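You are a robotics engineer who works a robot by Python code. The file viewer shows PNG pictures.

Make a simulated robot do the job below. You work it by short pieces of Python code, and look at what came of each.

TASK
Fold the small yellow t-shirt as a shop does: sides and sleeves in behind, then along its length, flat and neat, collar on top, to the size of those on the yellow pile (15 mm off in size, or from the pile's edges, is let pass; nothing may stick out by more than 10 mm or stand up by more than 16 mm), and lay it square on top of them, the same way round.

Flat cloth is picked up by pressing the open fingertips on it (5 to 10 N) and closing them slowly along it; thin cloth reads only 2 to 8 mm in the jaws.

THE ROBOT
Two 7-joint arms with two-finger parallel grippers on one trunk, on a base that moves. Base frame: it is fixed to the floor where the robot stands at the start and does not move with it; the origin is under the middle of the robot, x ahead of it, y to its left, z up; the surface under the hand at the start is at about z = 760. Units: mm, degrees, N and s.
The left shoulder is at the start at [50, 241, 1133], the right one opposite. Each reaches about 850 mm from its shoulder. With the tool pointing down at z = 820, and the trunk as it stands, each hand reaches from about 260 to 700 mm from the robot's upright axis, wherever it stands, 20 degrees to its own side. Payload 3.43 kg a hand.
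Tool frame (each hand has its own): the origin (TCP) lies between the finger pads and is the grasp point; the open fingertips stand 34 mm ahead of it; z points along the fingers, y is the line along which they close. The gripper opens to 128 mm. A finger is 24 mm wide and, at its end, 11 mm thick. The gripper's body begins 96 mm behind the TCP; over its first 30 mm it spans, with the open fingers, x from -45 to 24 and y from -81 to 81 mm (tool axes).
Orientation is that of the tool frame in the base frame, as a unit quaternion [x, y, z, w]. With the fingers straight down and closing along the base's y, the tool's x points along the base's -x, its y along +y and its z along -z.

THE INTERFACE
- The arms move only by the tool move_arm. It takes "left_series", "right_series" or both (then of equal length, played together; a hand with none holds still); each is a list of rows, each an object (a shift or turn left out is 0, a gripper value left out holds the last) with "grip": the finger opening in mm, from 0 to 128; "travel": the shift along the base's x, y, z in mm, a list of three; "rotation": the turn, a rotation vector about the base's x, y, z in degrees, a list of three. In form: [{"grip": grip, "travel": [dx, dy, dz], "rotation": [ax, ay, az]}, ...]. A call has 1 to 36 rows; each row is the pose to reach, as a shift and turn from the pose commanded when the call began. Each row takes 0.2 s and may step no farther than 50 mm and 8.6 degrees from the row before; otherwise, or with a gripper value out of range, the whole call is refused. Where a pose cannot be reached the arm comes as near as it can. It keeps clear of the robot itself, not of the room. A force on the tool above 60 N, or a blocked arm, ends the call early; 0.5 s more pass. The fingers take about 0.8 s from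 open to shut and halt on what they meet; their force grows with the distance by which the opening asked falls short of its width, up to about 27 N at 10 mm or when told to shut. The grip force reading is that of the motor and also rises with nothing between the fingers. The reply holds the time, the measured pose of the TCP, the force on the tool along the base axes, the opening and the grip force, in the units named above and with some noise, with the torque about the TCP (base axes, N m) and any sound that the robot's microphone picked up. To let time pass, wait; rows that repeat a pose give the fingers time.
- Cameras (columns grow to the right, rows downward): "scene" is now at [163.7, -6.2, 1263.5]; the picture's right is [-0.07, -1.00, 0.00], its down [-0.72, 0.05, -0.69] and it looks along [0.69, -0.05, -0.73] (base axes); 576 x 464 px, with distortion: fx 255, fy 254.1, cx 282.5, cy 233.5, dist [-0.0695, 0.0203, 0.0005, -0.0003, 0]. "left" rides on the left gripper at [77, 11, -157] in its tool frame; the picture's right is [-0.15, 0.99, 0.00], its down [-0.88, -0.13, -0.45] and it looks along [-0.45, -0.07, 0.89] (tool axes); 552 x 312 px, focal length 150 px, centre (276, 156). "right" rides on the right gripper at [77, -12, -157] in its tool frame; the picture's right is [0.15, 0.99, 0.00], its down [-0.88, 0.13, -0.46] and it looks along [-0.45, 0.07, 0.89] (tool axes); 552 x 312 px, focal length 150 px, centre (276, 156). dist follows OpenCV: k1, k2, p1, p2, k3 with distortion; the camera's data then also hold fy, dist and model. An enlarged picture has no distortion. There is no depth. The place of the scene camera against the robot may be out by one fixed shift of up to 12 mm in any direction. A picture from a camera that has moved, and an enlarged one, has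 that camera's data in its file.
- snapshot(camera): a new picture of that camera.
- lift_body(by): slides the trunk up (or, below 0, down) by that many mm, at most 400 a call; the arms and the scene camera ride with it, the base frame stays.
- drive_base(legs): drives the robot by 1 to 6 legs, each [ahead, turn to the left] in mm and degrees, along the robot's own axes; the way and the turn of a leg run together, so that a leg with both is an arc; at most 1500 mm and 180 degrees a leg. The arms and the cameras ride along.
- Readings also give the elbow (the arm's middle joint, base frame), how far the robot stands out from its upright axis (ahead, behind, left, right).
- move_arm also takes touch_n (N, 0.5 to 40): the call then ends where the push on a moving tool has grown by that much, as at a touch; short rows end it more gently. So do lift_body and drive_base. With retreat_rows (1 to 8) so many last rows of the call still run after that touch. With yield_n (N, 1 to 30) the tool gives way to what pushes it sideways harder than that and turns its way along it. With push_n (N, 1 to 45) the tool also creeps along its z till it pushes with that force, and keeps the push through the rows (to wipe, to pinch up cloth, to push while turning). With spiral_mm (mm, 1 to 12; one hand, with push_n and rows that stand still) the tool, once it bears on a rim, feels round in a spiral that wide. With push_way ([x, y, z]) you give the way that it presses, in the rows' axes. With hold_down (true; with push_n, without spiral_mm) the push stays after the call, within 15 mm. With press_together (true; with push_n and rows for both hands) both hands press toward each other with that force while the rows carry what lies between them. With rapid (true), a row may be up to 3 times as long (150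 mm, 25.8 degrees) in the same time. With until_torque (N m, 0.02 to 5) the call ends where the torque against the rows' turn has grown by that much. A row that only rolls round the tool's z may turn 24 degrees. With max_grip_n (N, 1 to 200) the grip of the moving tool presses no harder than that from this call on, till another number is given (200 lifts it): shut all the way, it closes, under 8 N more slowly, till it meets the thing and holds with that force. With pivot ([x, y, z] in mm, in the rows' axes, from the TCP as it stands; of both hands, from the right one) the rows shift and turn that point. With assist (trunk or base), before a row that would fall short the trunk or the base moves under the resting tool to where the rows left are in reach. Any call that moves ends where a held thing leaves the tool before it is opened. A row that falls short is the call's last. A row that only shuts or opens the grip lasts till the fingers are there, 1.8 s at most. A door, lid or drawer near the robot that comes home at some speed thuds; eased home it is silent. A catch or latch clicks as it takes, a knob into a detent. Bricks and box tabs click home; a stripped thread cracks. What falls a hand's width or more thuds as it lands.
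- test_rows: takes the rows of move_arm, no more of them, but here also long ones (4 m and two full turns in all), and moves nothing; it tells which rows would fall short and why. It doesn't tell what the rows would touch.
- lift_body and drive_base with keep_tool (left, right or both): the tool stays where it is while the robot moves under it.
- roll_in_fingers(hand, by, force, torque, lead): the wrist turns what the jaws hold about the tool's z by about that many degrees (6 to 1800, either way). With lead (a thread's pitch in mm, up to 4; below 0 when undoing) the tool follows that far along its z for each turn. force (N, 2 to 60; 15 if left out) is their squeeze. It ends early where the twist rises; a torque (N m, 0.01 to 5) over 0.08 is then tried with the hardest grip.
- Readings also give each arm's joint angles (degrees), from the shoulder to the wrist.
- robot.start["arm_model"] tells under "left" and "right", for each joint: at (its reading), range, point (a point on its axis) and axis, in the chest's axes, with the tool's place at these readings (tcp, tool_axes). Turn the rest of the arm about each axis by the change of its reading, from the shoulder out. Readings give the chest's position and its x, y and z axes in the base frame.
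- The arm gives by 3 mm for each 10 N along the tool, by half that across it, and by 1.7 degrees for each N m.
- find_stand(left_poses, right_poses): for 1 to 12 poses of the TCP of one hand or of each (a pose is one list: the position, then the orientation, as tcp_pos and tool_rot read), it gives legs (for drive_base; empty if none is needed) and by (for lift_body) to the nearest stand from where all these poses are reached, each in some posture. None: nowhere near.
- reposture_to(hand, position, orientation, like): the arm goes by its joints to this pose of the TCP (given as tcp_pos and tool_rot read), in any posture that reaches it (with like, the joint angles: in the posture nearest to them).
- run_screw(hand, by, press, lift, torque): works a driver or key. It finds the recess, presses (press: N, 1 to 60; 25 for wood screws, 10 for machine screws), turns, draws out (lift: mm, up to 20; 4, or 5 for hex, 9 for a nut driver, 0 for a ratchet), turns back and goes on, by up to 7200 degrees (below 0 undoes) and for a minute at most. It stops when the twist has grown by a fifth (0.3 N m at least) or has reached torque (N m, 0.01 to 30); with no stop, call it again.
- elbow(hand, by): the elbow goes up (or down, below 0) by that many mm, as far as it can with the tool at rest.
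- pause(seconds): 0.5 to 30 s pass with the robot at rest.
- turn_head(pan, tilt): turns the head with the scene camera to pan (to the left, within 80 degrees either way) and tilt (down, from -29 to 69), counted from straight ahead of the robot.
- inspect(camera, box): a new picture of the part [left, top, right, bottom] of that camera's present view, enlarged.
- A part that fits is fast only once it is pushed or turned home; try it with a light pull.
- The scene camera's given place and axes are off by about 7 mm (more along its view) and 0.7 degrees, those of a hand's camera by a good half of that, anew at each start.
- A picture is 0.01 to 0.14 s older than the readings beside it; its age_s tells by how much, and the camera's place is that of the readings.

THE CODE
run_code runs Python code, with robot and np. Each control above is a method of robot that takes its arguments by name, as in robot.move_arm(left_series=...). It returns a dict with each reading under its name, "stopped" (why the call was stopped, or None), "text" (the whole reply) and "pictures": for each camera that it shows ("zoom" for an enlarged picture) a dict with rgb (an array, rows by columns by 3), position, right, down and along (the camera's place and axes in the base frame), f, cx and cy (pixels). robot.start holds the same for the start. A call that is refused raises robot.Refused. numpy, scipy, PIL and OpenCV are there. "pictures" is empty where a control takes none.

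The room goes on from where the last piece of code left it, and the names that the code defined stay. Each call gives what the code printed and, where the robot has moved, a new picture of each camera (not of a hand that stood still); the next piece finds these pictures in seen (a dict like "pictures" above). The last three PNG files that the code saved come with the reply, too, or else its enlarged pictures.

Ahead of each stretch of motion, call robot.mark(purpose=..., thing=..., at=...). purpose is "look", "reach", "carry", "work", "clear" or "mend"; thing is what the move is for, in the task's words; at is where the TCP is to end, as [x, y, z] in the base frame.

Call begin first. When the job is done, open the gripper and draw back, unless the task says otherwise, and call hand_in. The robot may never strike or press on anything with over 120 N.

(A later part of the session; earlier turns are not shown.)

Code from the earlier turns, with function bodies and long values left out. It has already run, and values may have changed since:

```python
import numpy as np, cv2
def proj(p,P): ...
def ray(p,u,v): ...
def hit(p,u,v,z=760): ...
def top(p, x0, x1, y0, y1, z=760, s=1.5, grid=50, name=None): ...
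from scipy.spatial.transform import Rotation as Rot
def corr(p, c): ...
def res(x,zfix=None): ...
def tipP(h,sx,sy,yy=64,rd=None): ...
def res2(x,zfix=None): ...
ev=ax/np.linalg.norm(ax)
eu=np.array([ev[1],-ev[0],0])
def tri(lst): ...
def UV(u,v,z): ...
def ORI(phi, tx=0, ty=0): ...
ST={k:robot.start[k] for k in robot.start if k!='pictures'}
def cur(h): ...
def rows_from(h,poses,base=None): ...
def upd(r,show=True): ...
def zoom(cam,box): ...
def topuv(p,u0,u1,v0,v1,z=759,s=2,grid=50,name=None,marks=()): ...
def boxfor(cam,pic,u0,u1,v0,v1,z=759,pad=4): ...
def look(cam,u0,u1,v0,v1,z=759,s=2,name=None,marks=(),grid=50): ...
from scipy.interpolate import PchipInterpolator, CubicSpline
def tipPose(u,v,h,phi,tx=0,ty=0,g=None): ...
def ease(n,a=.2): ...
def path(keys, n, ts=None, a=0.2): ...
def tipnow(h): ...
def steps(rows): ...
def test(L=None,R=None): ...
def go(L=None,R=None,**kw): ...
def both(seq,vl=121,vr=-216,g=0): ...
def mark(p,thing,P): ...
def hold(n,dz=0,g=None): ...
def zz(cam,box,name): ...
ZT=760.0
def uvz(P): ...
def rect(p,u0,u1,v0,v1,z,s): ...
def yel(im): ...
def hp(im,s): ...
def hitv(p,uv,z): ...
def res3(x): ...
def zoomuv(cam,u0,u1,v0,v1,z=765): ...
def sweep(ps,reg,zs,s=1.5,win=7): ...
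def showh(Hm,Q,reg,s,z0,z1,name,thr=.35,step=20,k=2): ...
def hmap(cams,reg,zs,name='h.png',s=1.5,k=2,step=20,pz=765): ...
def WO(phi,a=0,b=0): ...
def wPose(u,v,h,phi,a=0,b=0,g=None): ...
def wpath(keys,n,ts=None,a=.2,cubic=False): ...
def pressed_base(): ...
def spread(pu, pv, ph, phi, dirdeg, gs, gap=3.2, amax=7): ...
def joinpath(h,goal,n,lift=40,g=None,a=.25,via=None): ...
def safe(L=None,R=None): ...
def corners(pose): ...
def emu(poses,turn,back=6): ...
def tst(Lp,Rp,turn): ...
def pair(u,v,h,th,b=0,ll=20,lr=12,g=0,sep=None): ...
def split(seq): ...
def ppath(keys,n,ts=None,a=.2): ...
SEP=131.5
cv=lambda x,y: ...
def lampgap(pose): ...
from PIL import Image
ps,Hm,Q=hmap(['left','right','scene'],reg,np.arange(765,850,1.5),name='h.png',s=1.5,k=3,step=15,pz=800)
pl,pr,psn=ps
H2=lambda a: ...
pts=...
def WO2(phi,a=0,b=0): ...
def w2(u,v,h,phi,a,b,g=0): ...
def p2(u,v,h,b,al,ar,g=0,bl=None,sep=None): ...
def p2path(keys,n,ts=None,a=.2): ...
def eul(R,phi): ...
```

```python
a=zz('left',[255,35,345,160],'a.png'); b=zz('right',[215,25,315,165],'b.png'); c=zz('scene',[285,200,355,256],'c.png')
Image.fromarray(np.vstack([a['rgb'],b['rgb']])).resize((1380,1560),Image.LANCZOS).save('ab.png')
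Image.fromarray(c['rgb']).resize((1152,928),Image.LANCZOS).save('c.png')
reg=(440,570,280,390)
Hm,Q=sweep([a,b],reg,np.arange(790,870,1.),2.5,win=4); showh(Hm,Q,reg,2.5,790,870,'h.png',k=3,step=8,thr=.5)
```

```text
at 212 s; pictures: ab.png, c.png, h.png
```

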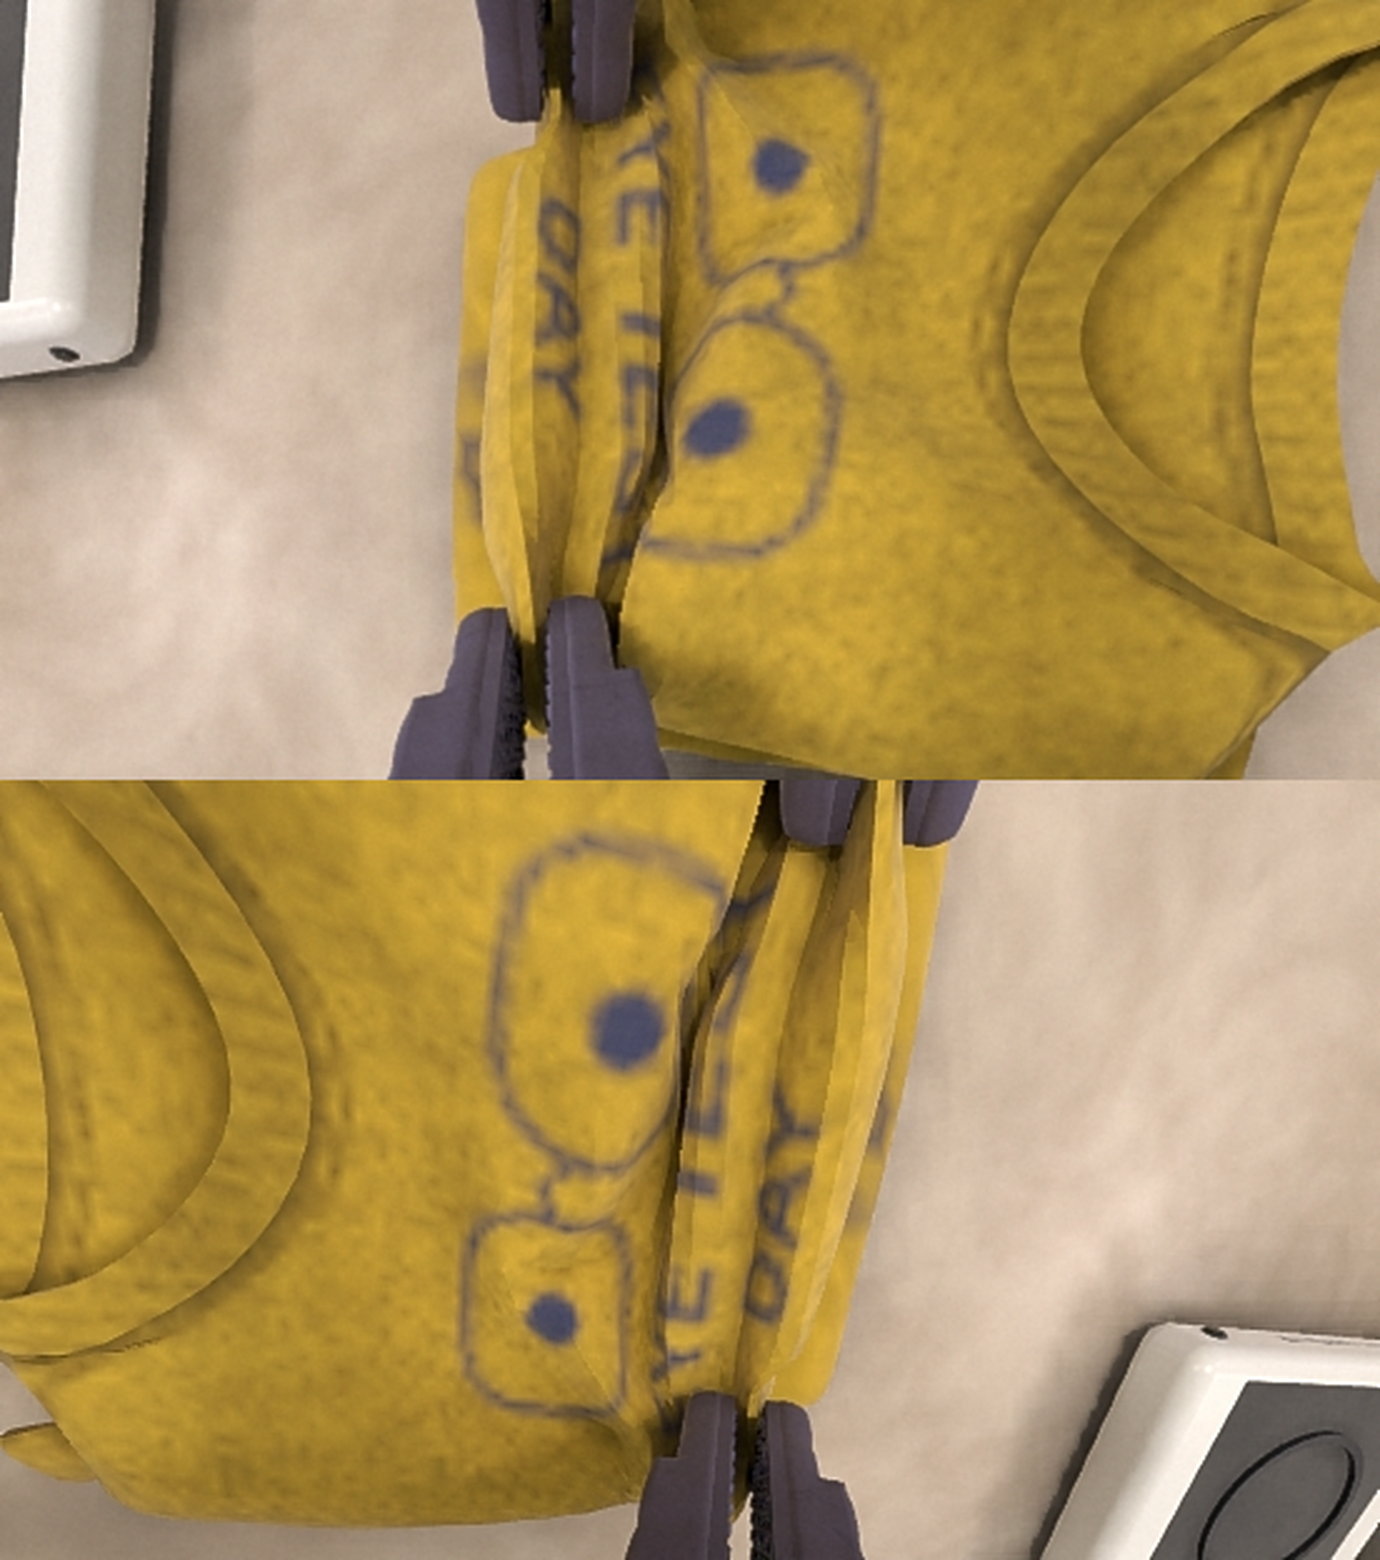

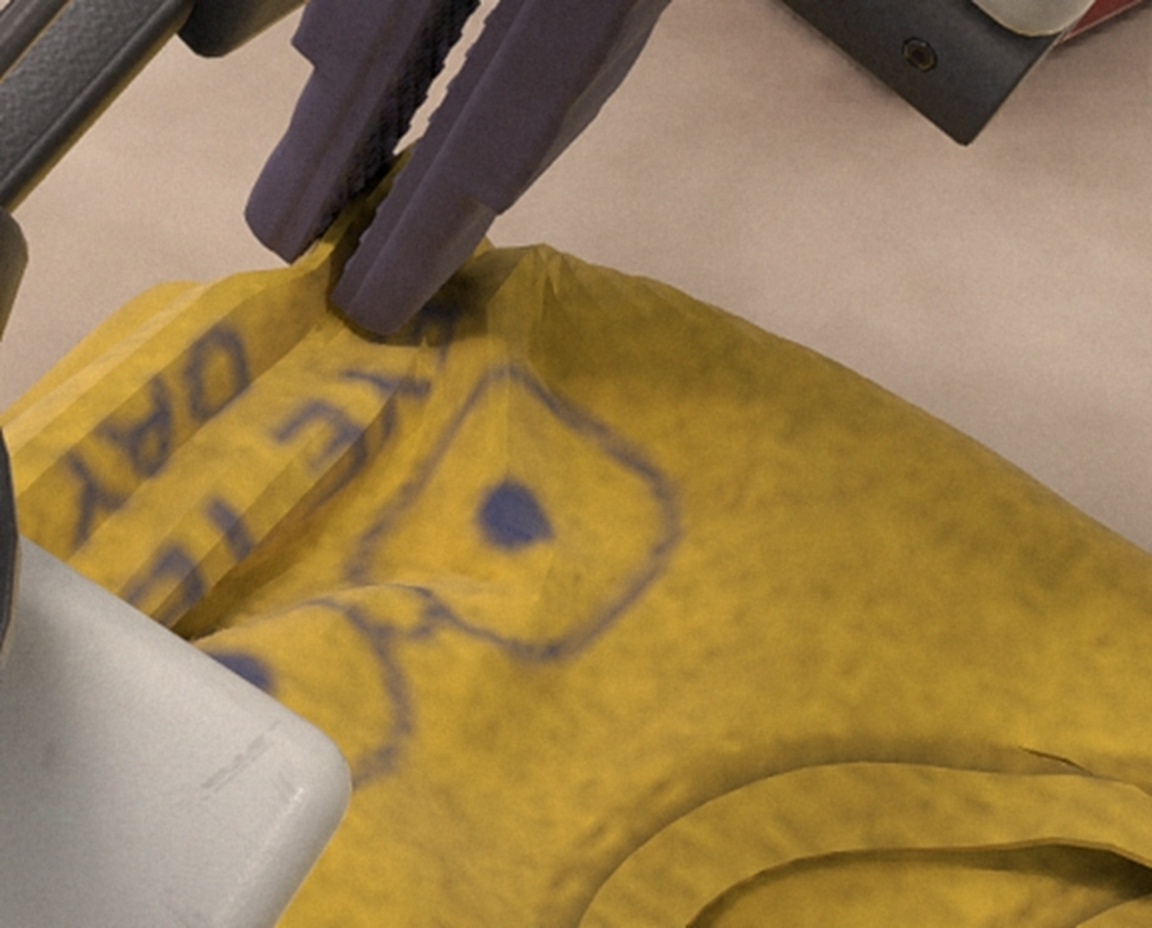

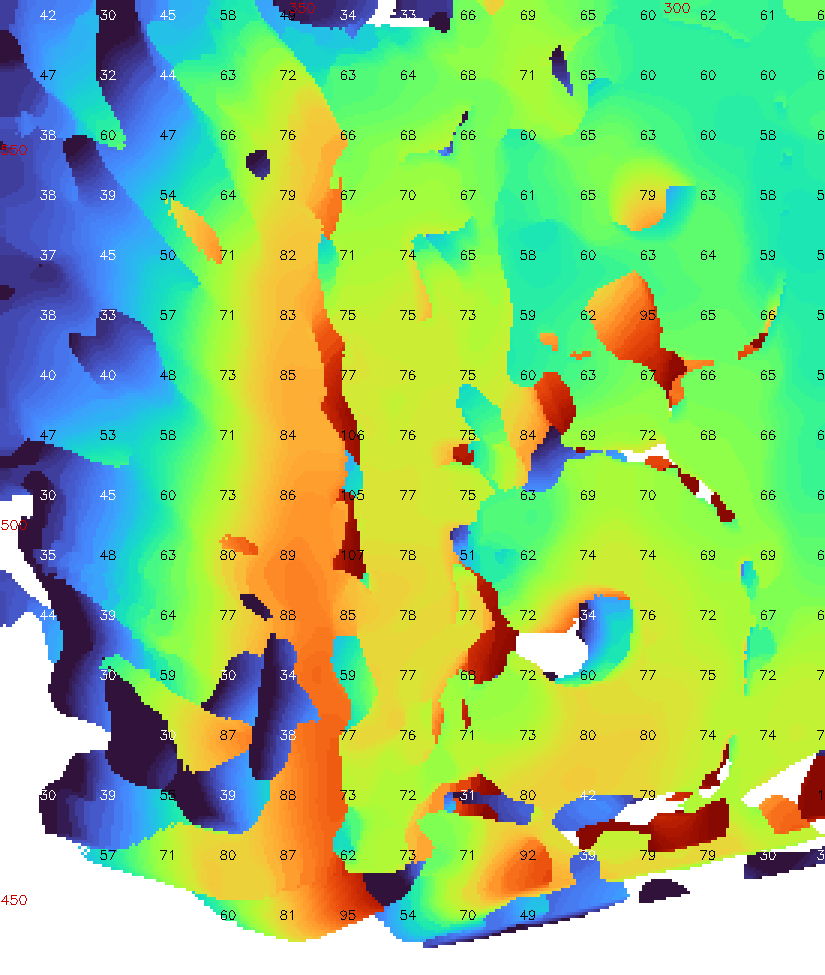

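```python
keys=[(505.5,350,70,180,-20,30,-6),(505.5,330,128,180,-20,29.5,-5),(505,285,190,180,-20,28.5,-3),(504.5,228,224,180,-20,27,-1),(504,168,212,180,-20,26,0)]
L,R=ppath(keys,18,a=.2)
print(min(lampgap(p) for p in R))
if safe(L,R):
    mark('mend','pleat in the folded yellow t-shirt',L[-1][0])
    r=go(L,R)
    zl=zz('left',[200,20,360,170],'zl.png'); zr=zz('right',[200,0,360,160],'zr.png'); zs_=zz('scene',[270,200,420,320],'sz.png')
    Image.fromarray(np.vstack([zl['rgb'],zr['rgb']])).resize((1104,1248),Image.LANCZOS).save('zlr.png')
```

```text
42.0
[(19.9, 0.5), (19.8, 0.6)] ok
t 216.3 stopped: None
left uvz [ 424.   156.8 1001.3] F [-1.6  1.6  3.2] open 7.0 ff 9.9 q [126.3, -12.4, -101.4, 99.0, -88.8, 75.2, 72.9]
right uvz [ 569.7  156.  1003.9] F [-0.9  1.  -0.2] open 5.9 ff 5.9 q [93.7, 58.8, -76.4, 106.2, -83.9, 85.8, -88.3]
["left joints allow a turn about the tool's z of: [240.0, -90.0]", "right joints allow a turn about the tool's z of: [260.0, -80.0]"]
tips [438.2 168.2 212.6] [569.6 167.5 211.9]
at 217 s; pictures: scene, right, left, zr.png, sz.png, zlr.png
```

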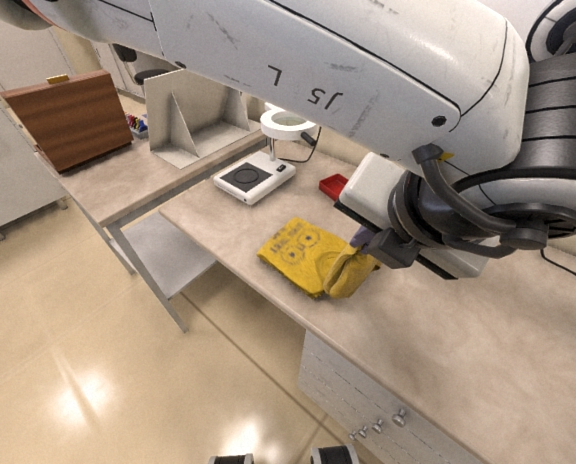

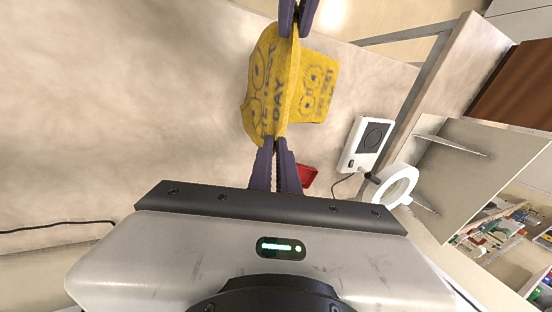

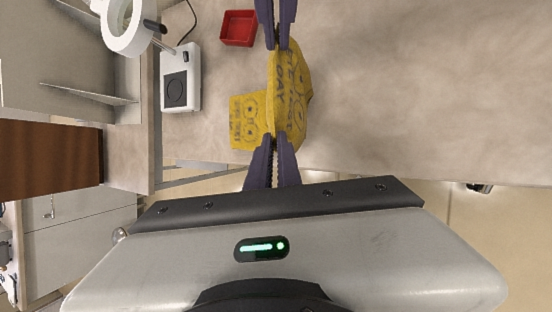

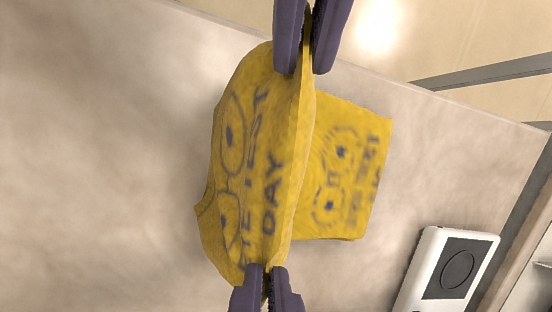

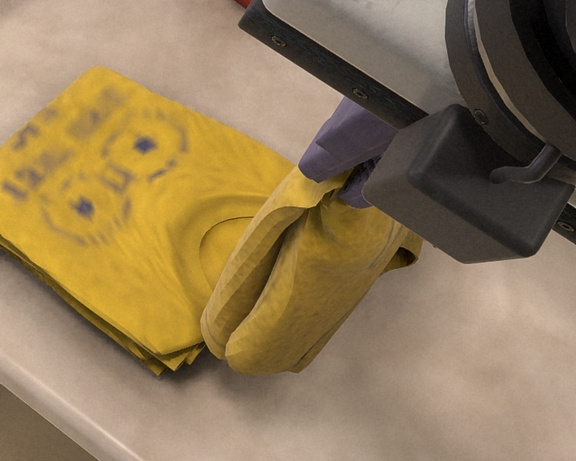

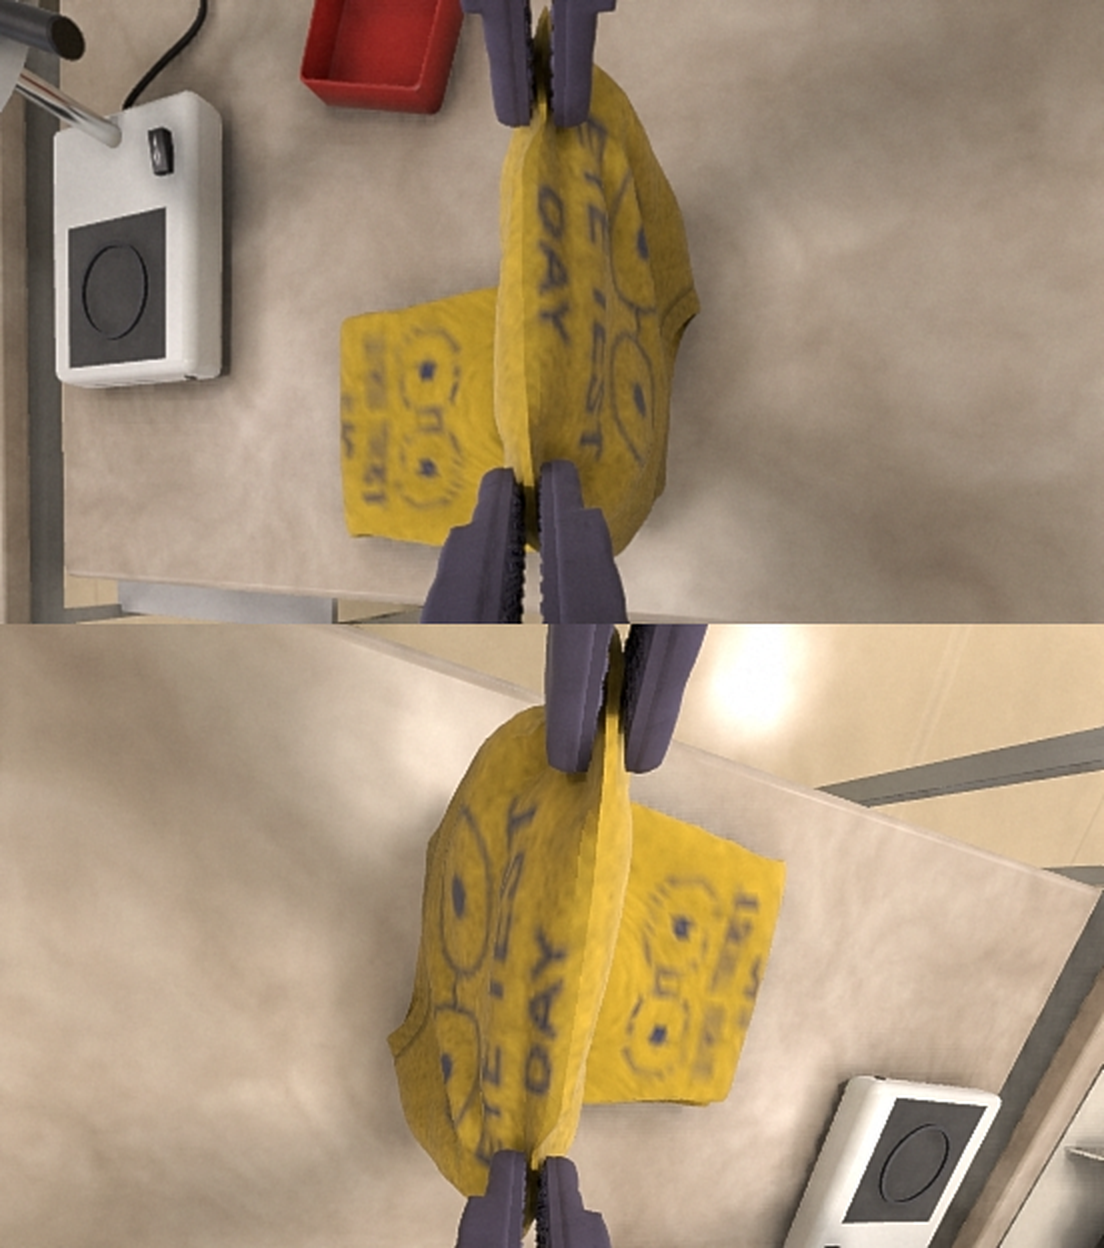

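```python
c=zz('scene',[310,235,395,305],'c.png'); Image.fromarray(c['rgb']).resize((1152,928),Image.LANCZOS).save('c.png')
a=zz('left',[260,10,330,160],'a.png'); b=zz('right',[225,15,300,160],'b.png')
Image.fromarray(np.vstack([a['rgb'],b['rgb']])).resize((1104,1248),Image.LANCZOS).save('ab.png')
for n,l in {'far neck':[(zl,(699/2,312/2)),(zr,(388/2,(1040-624)/2)),(zs_,(417,259))]}.items():
    P=tri(l); print(n,uvz(P).round(1),[(proj(p,P)[0]-a_).round(0) for p,a_ in l]); print(uvz(tri(l[:2])).round(1))
for n,px in {'hem near':(205,335),'shoulder near':(235,372),'neck near':(298,372)}.items():
    d=ray(zs_,*px); o=zs_['position']
    for uu in ((415,420) if 'neck' not in n else (452,)):
        t=(uu-o@eu)/(d@eu); print(n,uvz(o+t*d).round(1))
```

```text
far neck [554.4 141.1  41.7] [array([-2., -1.]), array([ 2., -0.]), array([5., 5.])]
[556.9 140.6  30.5]
hem near [415.  204.5  77.7]
hem near [420.  206.5  69.1]
shoulder near [415.  184.6  63.3]
shoulder near [420.  186.2  54.3]
neck near [452.  163.5  35.1]
at 217 s; pictures: a.png, b.png, ab.png
```

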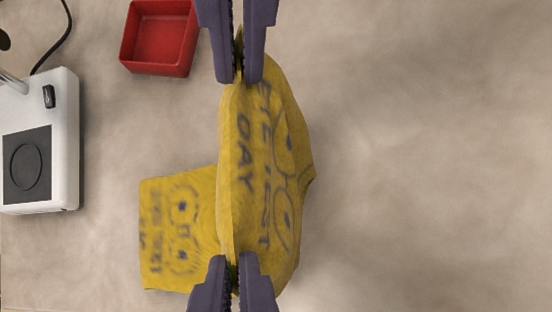

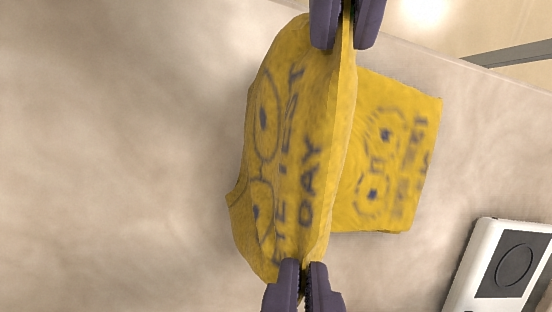

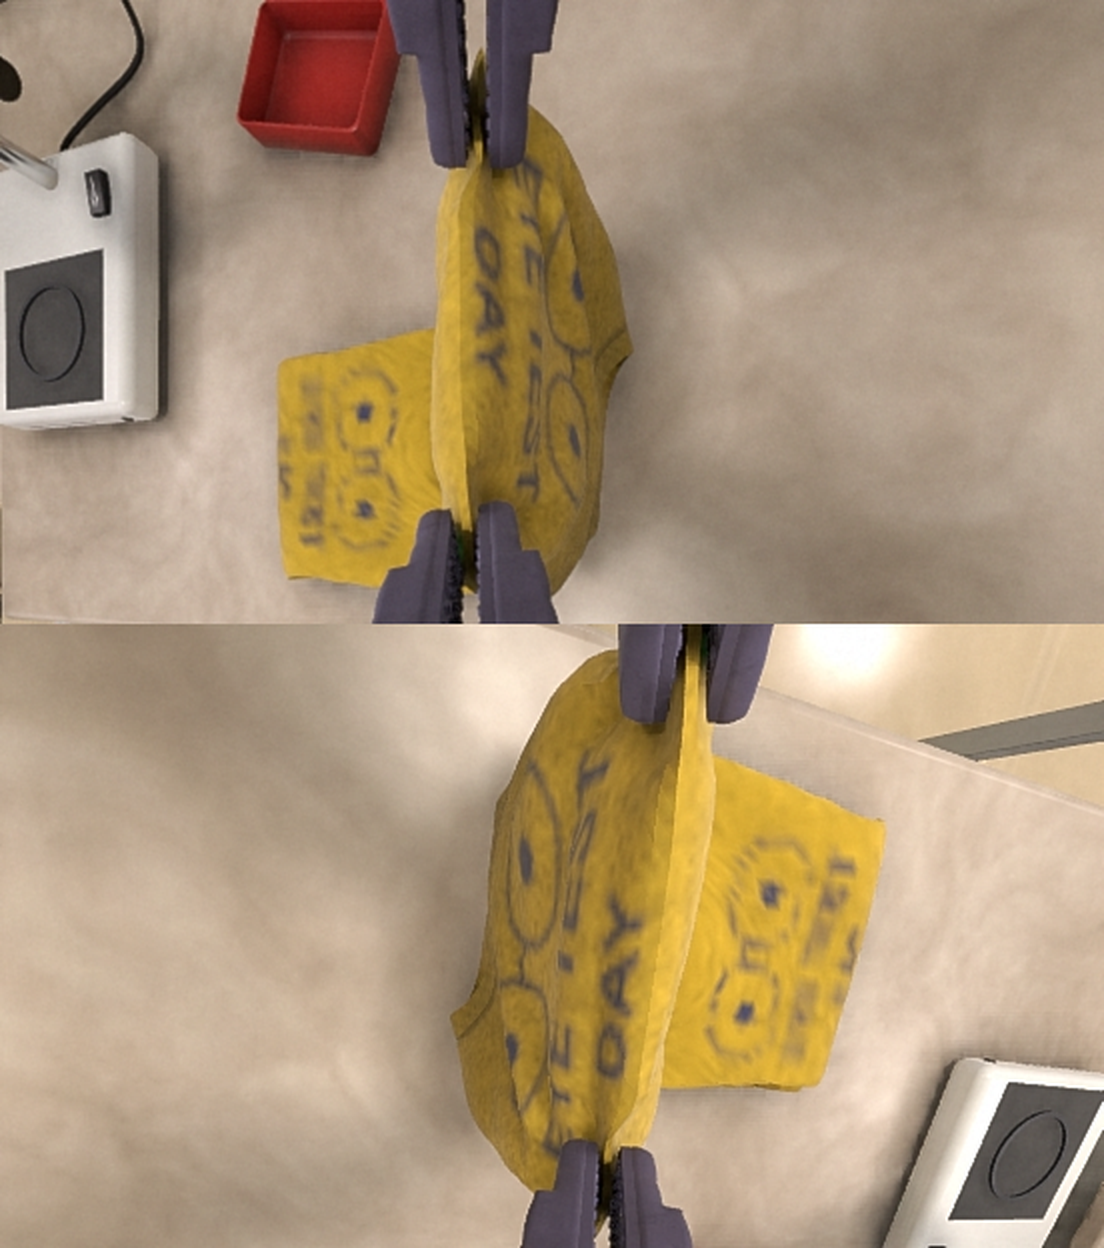

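View c.png

```text
The path c.png is not an absolute path, it should start with `/`. Maybe you meant /c.png?
```

```python
Image.fromarray(c['rgb']).resize((1152,928),Image.LANCZOS).save('c2.png')
```

```text
at 217 s; pictures: c2.png
```

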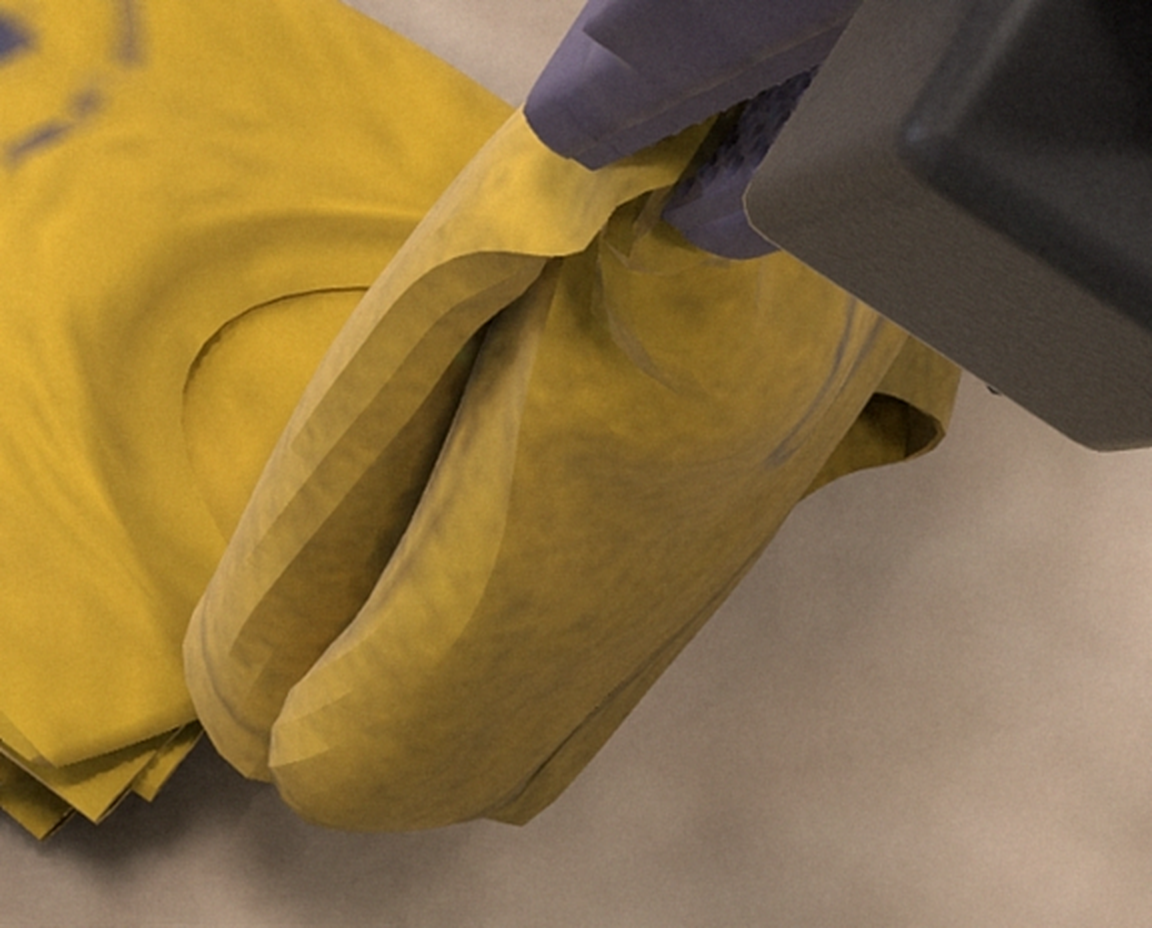

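```python
keys=[(504,168,212,180,-20,26,0),(504,169,191,180,-21,26,0),(504,192,182,180,-22,26,0),(504,240,179,180,-24,27,-1),(504,285,165,180,-24,28,-3),(504,330,133,180,-21,30,-6),(504,357,95,180,-15,32,-8),(504,368,60,180,-9,33,-9)]
L,R=ppath(keys,28,a=.15)
print([lampgap(p) for p in R[14:]])
ok=safe(L,R)
```

```text
[124.0, 112.0, 100.0, 88.0, 77.0, 65.0, 52.0, 41.0, 33.0, 28.0, 24.0, 22.0, 21.0, 20.0]
[(13.4, 1.8), (13.4, 1.8)] ok
at 217 s; pictures: scene
```

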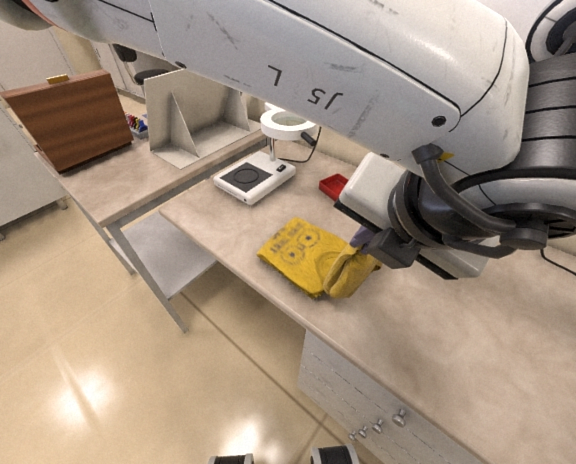

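```python
keys=[(504,168,212,180,-20,26,0),(504,169,191,180,-21,26,0),(504,192,182,180,-22,26,0),(504,240,179,180,-24,27,-1),(504,285,165,180,-24,28,-3),(504,330,133,180,-21,30,-6),(504,352,104,180,-16,31.5,-7.5)]
L,R=ppath(keys,24,a=.15)
if safe(L,R):
    mark('carry','folded yellow t-shirt',L[-1][0])
    r=go(L,R)
    zl=zoomuv('left',400,610,160,420,810); zr=zoomuv('right',400,610,160,420,810); zs_=zoomuv('scene',400,610,160,420,800)
    Image.fromarray(np.vstack([zl['rgb'],zr['rgb']])).resize((1104,1248),Image.LANCZOS).save('zlr.png'); Image.fromarray(zs_['rgb']).resize((1152,928),Image.LANCZOS).save('sz.png')
```

```text
[(12.4, 1.6), (12.4, 1.6)] ok
t 222.5 stopped: None
left uvz [421.4 342.5 891.1] F [ 1.7 -1.8  2.9] open 7.0 ff 10.2 q [111.5, 13.4, -121.1, 108.8, -117.6, 55.3, 70.0]
right uvz [565.3 342.6 896.2] F [-1.5 -0.8  0.8] open 5.9 ff 5.7 q [86.7, 23.4, -86.1, 74.8, -102.3, 76.1, -85.6]
["left joints allow a turn about the tool's z of: [260.0, -150.0]", "right joints allow a turn about the tool's z of: [260.0, -80.0]"]
tips [438.5 351.8 103.2] [569.6 352.  103.8]
at 223 s; pictures: scene, right, left, zlr.png, sz.png
```

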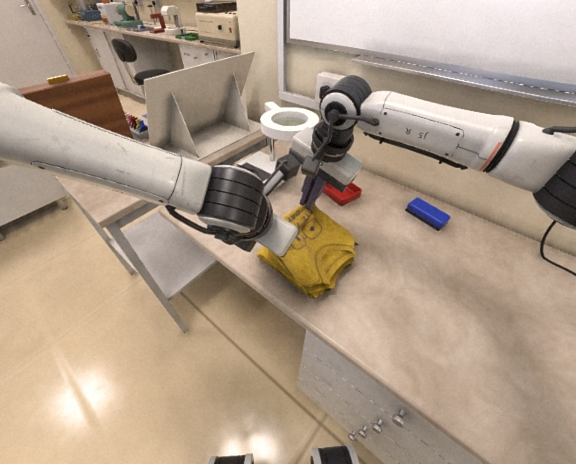

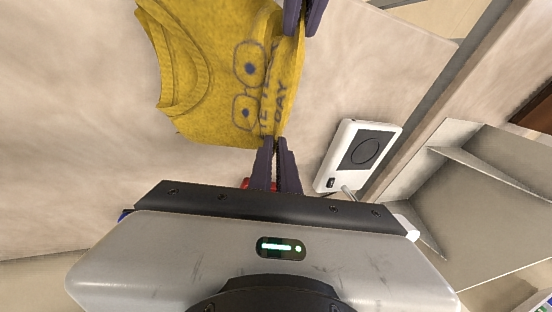

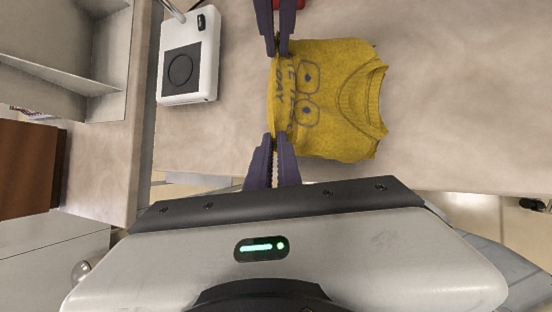

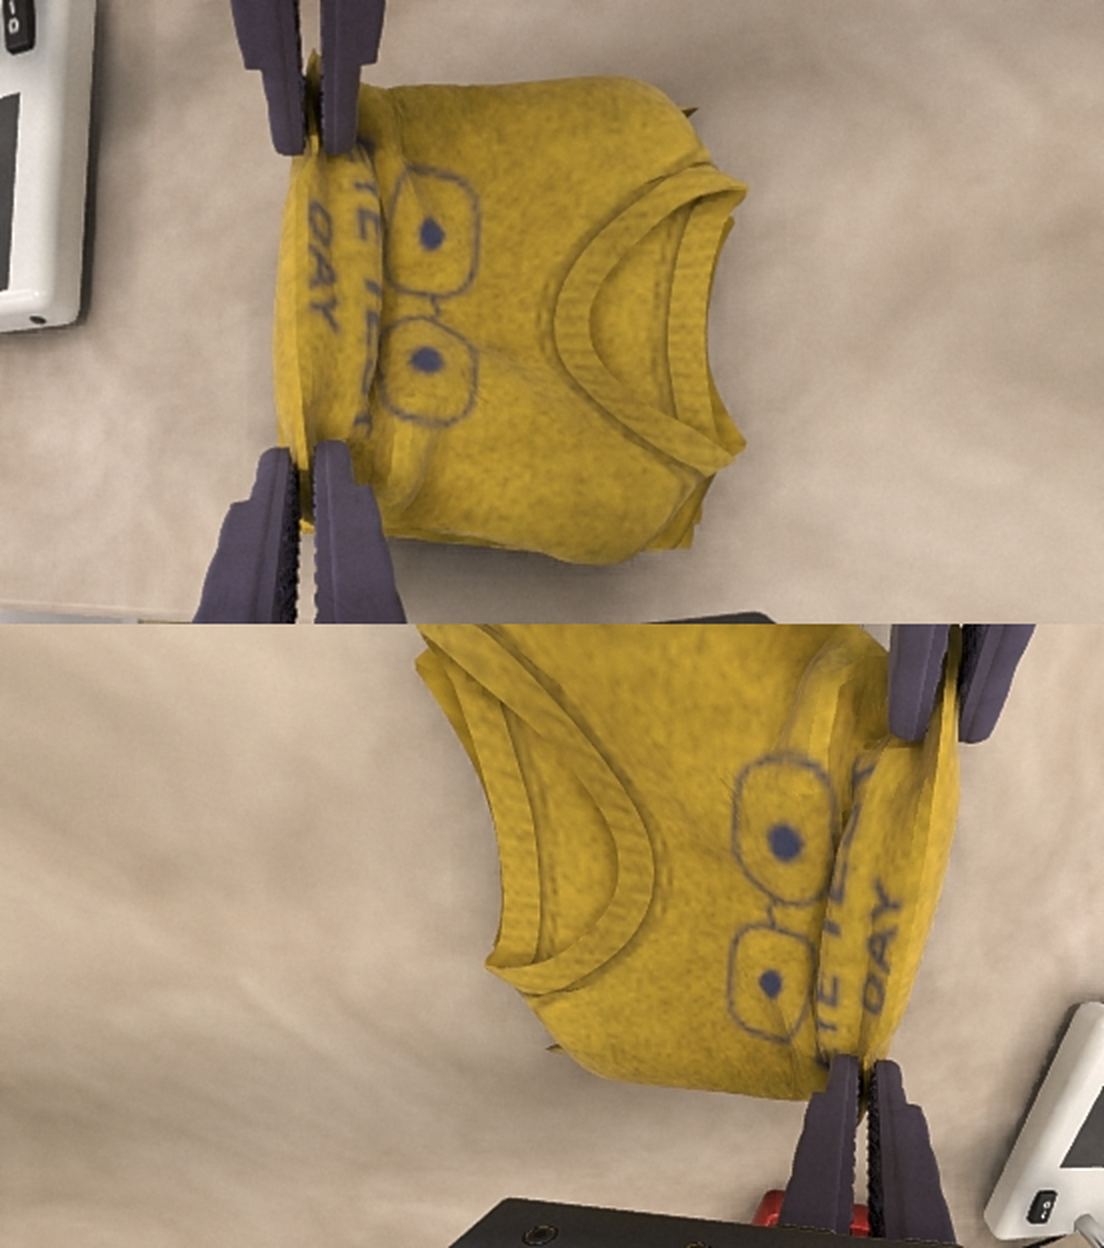

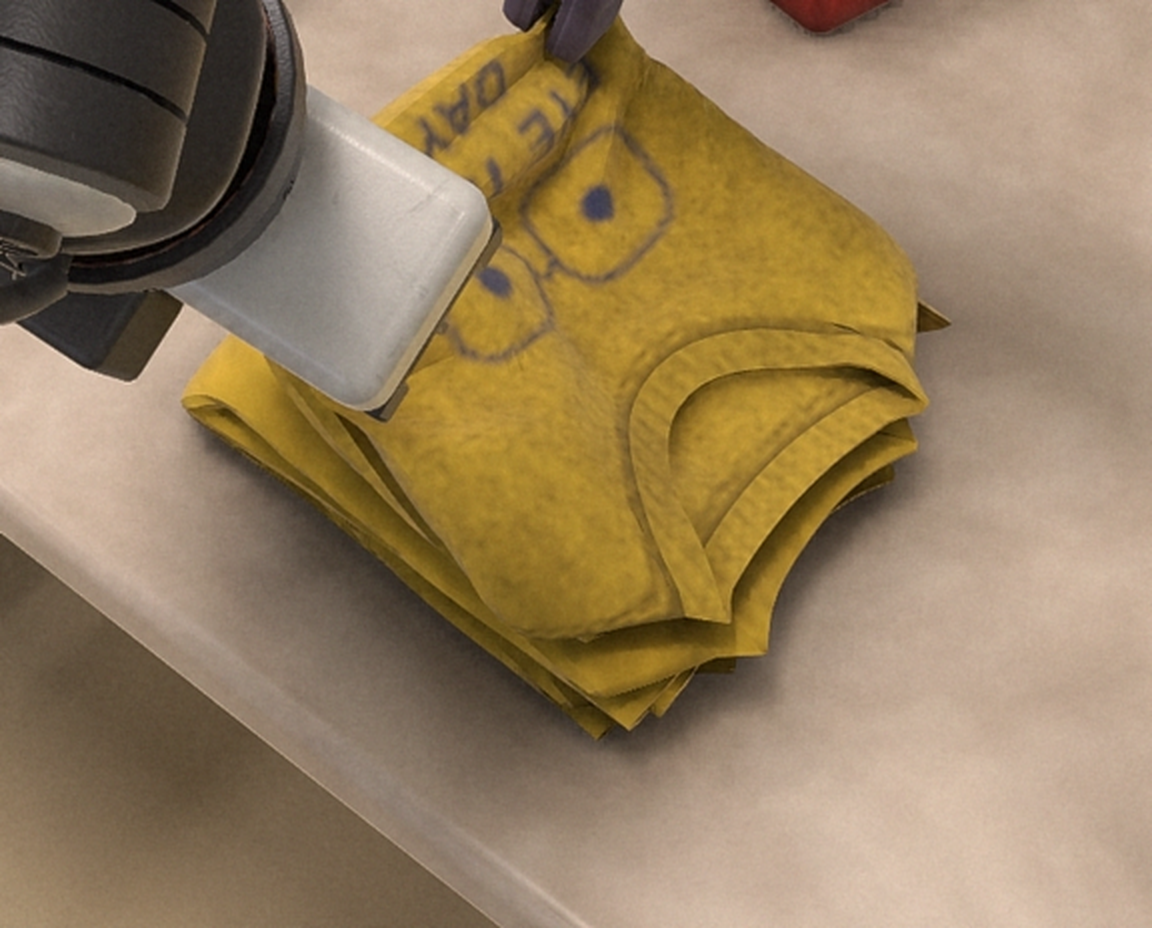

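```python
Lp=lambda x,y:(zl,(x/2,y/2)); Rp=lambda x,y:(zr,(x/2,(y-624)/2)); Sp=lambda x,y:(zs_,(x/2,y/2))
pts={'far neck':[Lp(747,187),Rp(486,963),Sp(929,401)],'near neck':[Lp(746,446),Rp(417,626),Sp(730,622)],'pile far neck':[Lp(735,217),Sp(917,449)],'pile near neck':[Rp(416,664),Sp(767,654)],'spike':[Lp(698,108),Rp(545,1048),Sp(951,324)],
'pile near sh':[Lp(692,547),Sp(629,729)],'far eye':[Lp(431,233),Rp(770,983),Sp(597,203)],'near eye':[Lp(427,359),Rp(785,843),Sp(495,281)],'near sh':[Lp(612,563),Sp(530,635)],'far sh':[Lp(645,82),Rp(600,1078),Sp(895,238)]}
for n,l in pts.items():
    P=tri(l); print(n,uvz(P).round(1),[(proj(p,P)[0]-a_).round(0) for p,a_ in l], uvz(tri(l[:2])).round(1))
reg=(395,615,180,400)
Hm,Q=sweep([zl,zr],reg,np.arange(780,880,1.5),1.5,win=6); showh(Hm,Q,reg,1.5,780,880,'h.png',k=3,step=12,thr=.45)
```

```text
far neck [549.9 202.   50. ] [array([-1.,  2.]), array([-0., -0.]), array([ 2., -2.])] [548.  203.7  55.8]
near neck [450.5 205.9  49.9] [array([-6.,  6.]), array([-1.,  1.]), array([ 8., -4.])] [451.3 210.8  68.1]
pile far neck [548.8 199.8  30. ] [array([-2.,  4.]), array([ 3., -3.])] [548.8 199.8  30. ]
pile near neck [457.1 197.8  30. ] [array([ 2., -1.]), array([ 3., -0.])] [457.1 197.8  30. ]
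spike [592.7 213.6  38.2] [array([-1.,  1.]), array([ 1., -1.]), array([ 3., -2.])] [593.7 213.1  38.4]
pile near sh [417.1 215.   25.4] [array([-3.,  3.]), array([ 5., -1.])] [417.1 215.   25.4]
far eye [540.  314.8  68.8] [array([-1.,  2.]), array([ 1., -1.]), array([ 5., -1.])] [539.9 313.4  71.6]
near eye [485.3 314.8  79. ] [array([-2.,  2.]), array([ 1., -0.]), array([ 5., -1.])] [484.9 313.1  84.8]
near sh [410.7 246.9  48.1] [array([-2.,  1.]), array([ 3., -0.])] [410.7 246.9  48.1]
far sh [594.1 238.6  59.3] [array([-4., -1.]), array([-1., -3.]), array([ 3., -1.])] [615.5 231.4  29.6]
at 223 s; pictures: h.png
```

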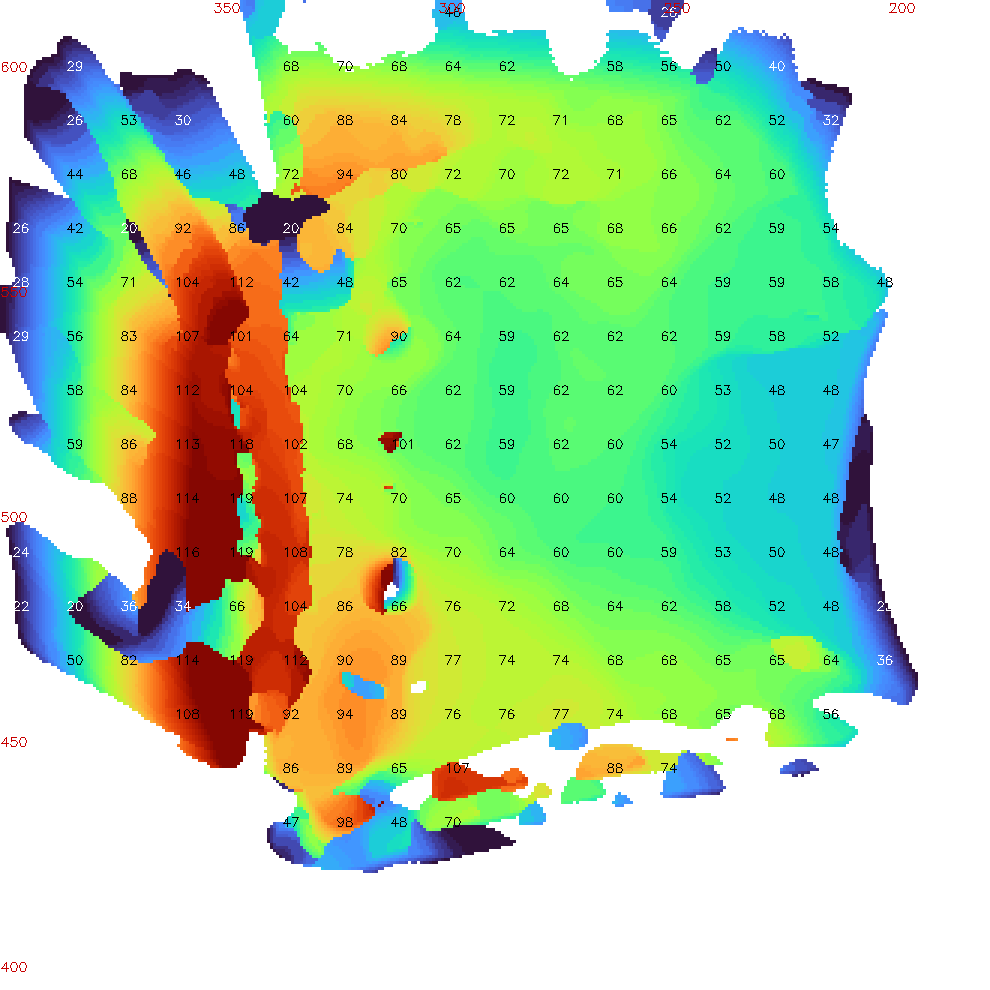

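```python
keys=[(504,352,104,180,-16,31.5,-7.5),(504,366,88,180,-14,32.5,-8.5),(504,374,70,180,-13,33,-9),(504,377,54,180,-12,33,-9)]
L,R=ppath(keys,8,a=.25)
print([lampgap(p) for p in R])
def views(z=805,reg=(400,610,180,420)):
    global zl,zr,zs_
    zl=zoomuv('left',*reg,z); zr=zoomuv('right',*reg,z); zs_=zoomuv('scene',*reg,z)
    Image.fromarray(np.vstack([zl['rgb'],zr['rgb']])).resize((1104,1248),Image.LANCZOS).save('zlr.png'); Image.fromarray(zs_['rgb']).resize((1152,928),Image.LANCZOS).save('sz.png')
if safe(L,R):
    mark('carry','folded yellow t-shirt',L[-1][0])
    r=go(L,R); views()
    reg=(395,615,180,420)
    Hm,Q=sweep([zl,zr],reg,np.arange(780,860,1.5),1.5,win=6); showh(Hm,Q,reg,1.5,780,860,'h.png',k=3,step=12,thr=.45)
```

```text
[39.0, 34.0, 29.0, 26.0, 23.0, 21.0, 20.0, 20.0]
[(9.7, 0.9), (9.7, 0.9)] ok
t 225.1 stopped: None
left uvz [420.4 370.4 843.6] F [1.1 0.9 7. ] open 7.0 ff 9.7 q [105.1, 18.1, -125.0, 106.1, -126.0, 46.9, 69.0]
right uvz [564.1 370.3 848.4] F [-1.8 -0.6  4.5] open 4.8 ff 27.1 q [83.8, 13.7, -89.1, 61.4, -104.3, 74.6, -88.1]
["left joints allow a turn about the tool's z of: [260.0, -160.0]", "right joints allow a turn about the tool's z of: [280.0, -80.0]"]
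tips [438.6 377.6  55.8] [569.3 377.5  55.6]
at 225 s; pictures: scene, right, left, zlr.png, sz.png, h.png
```

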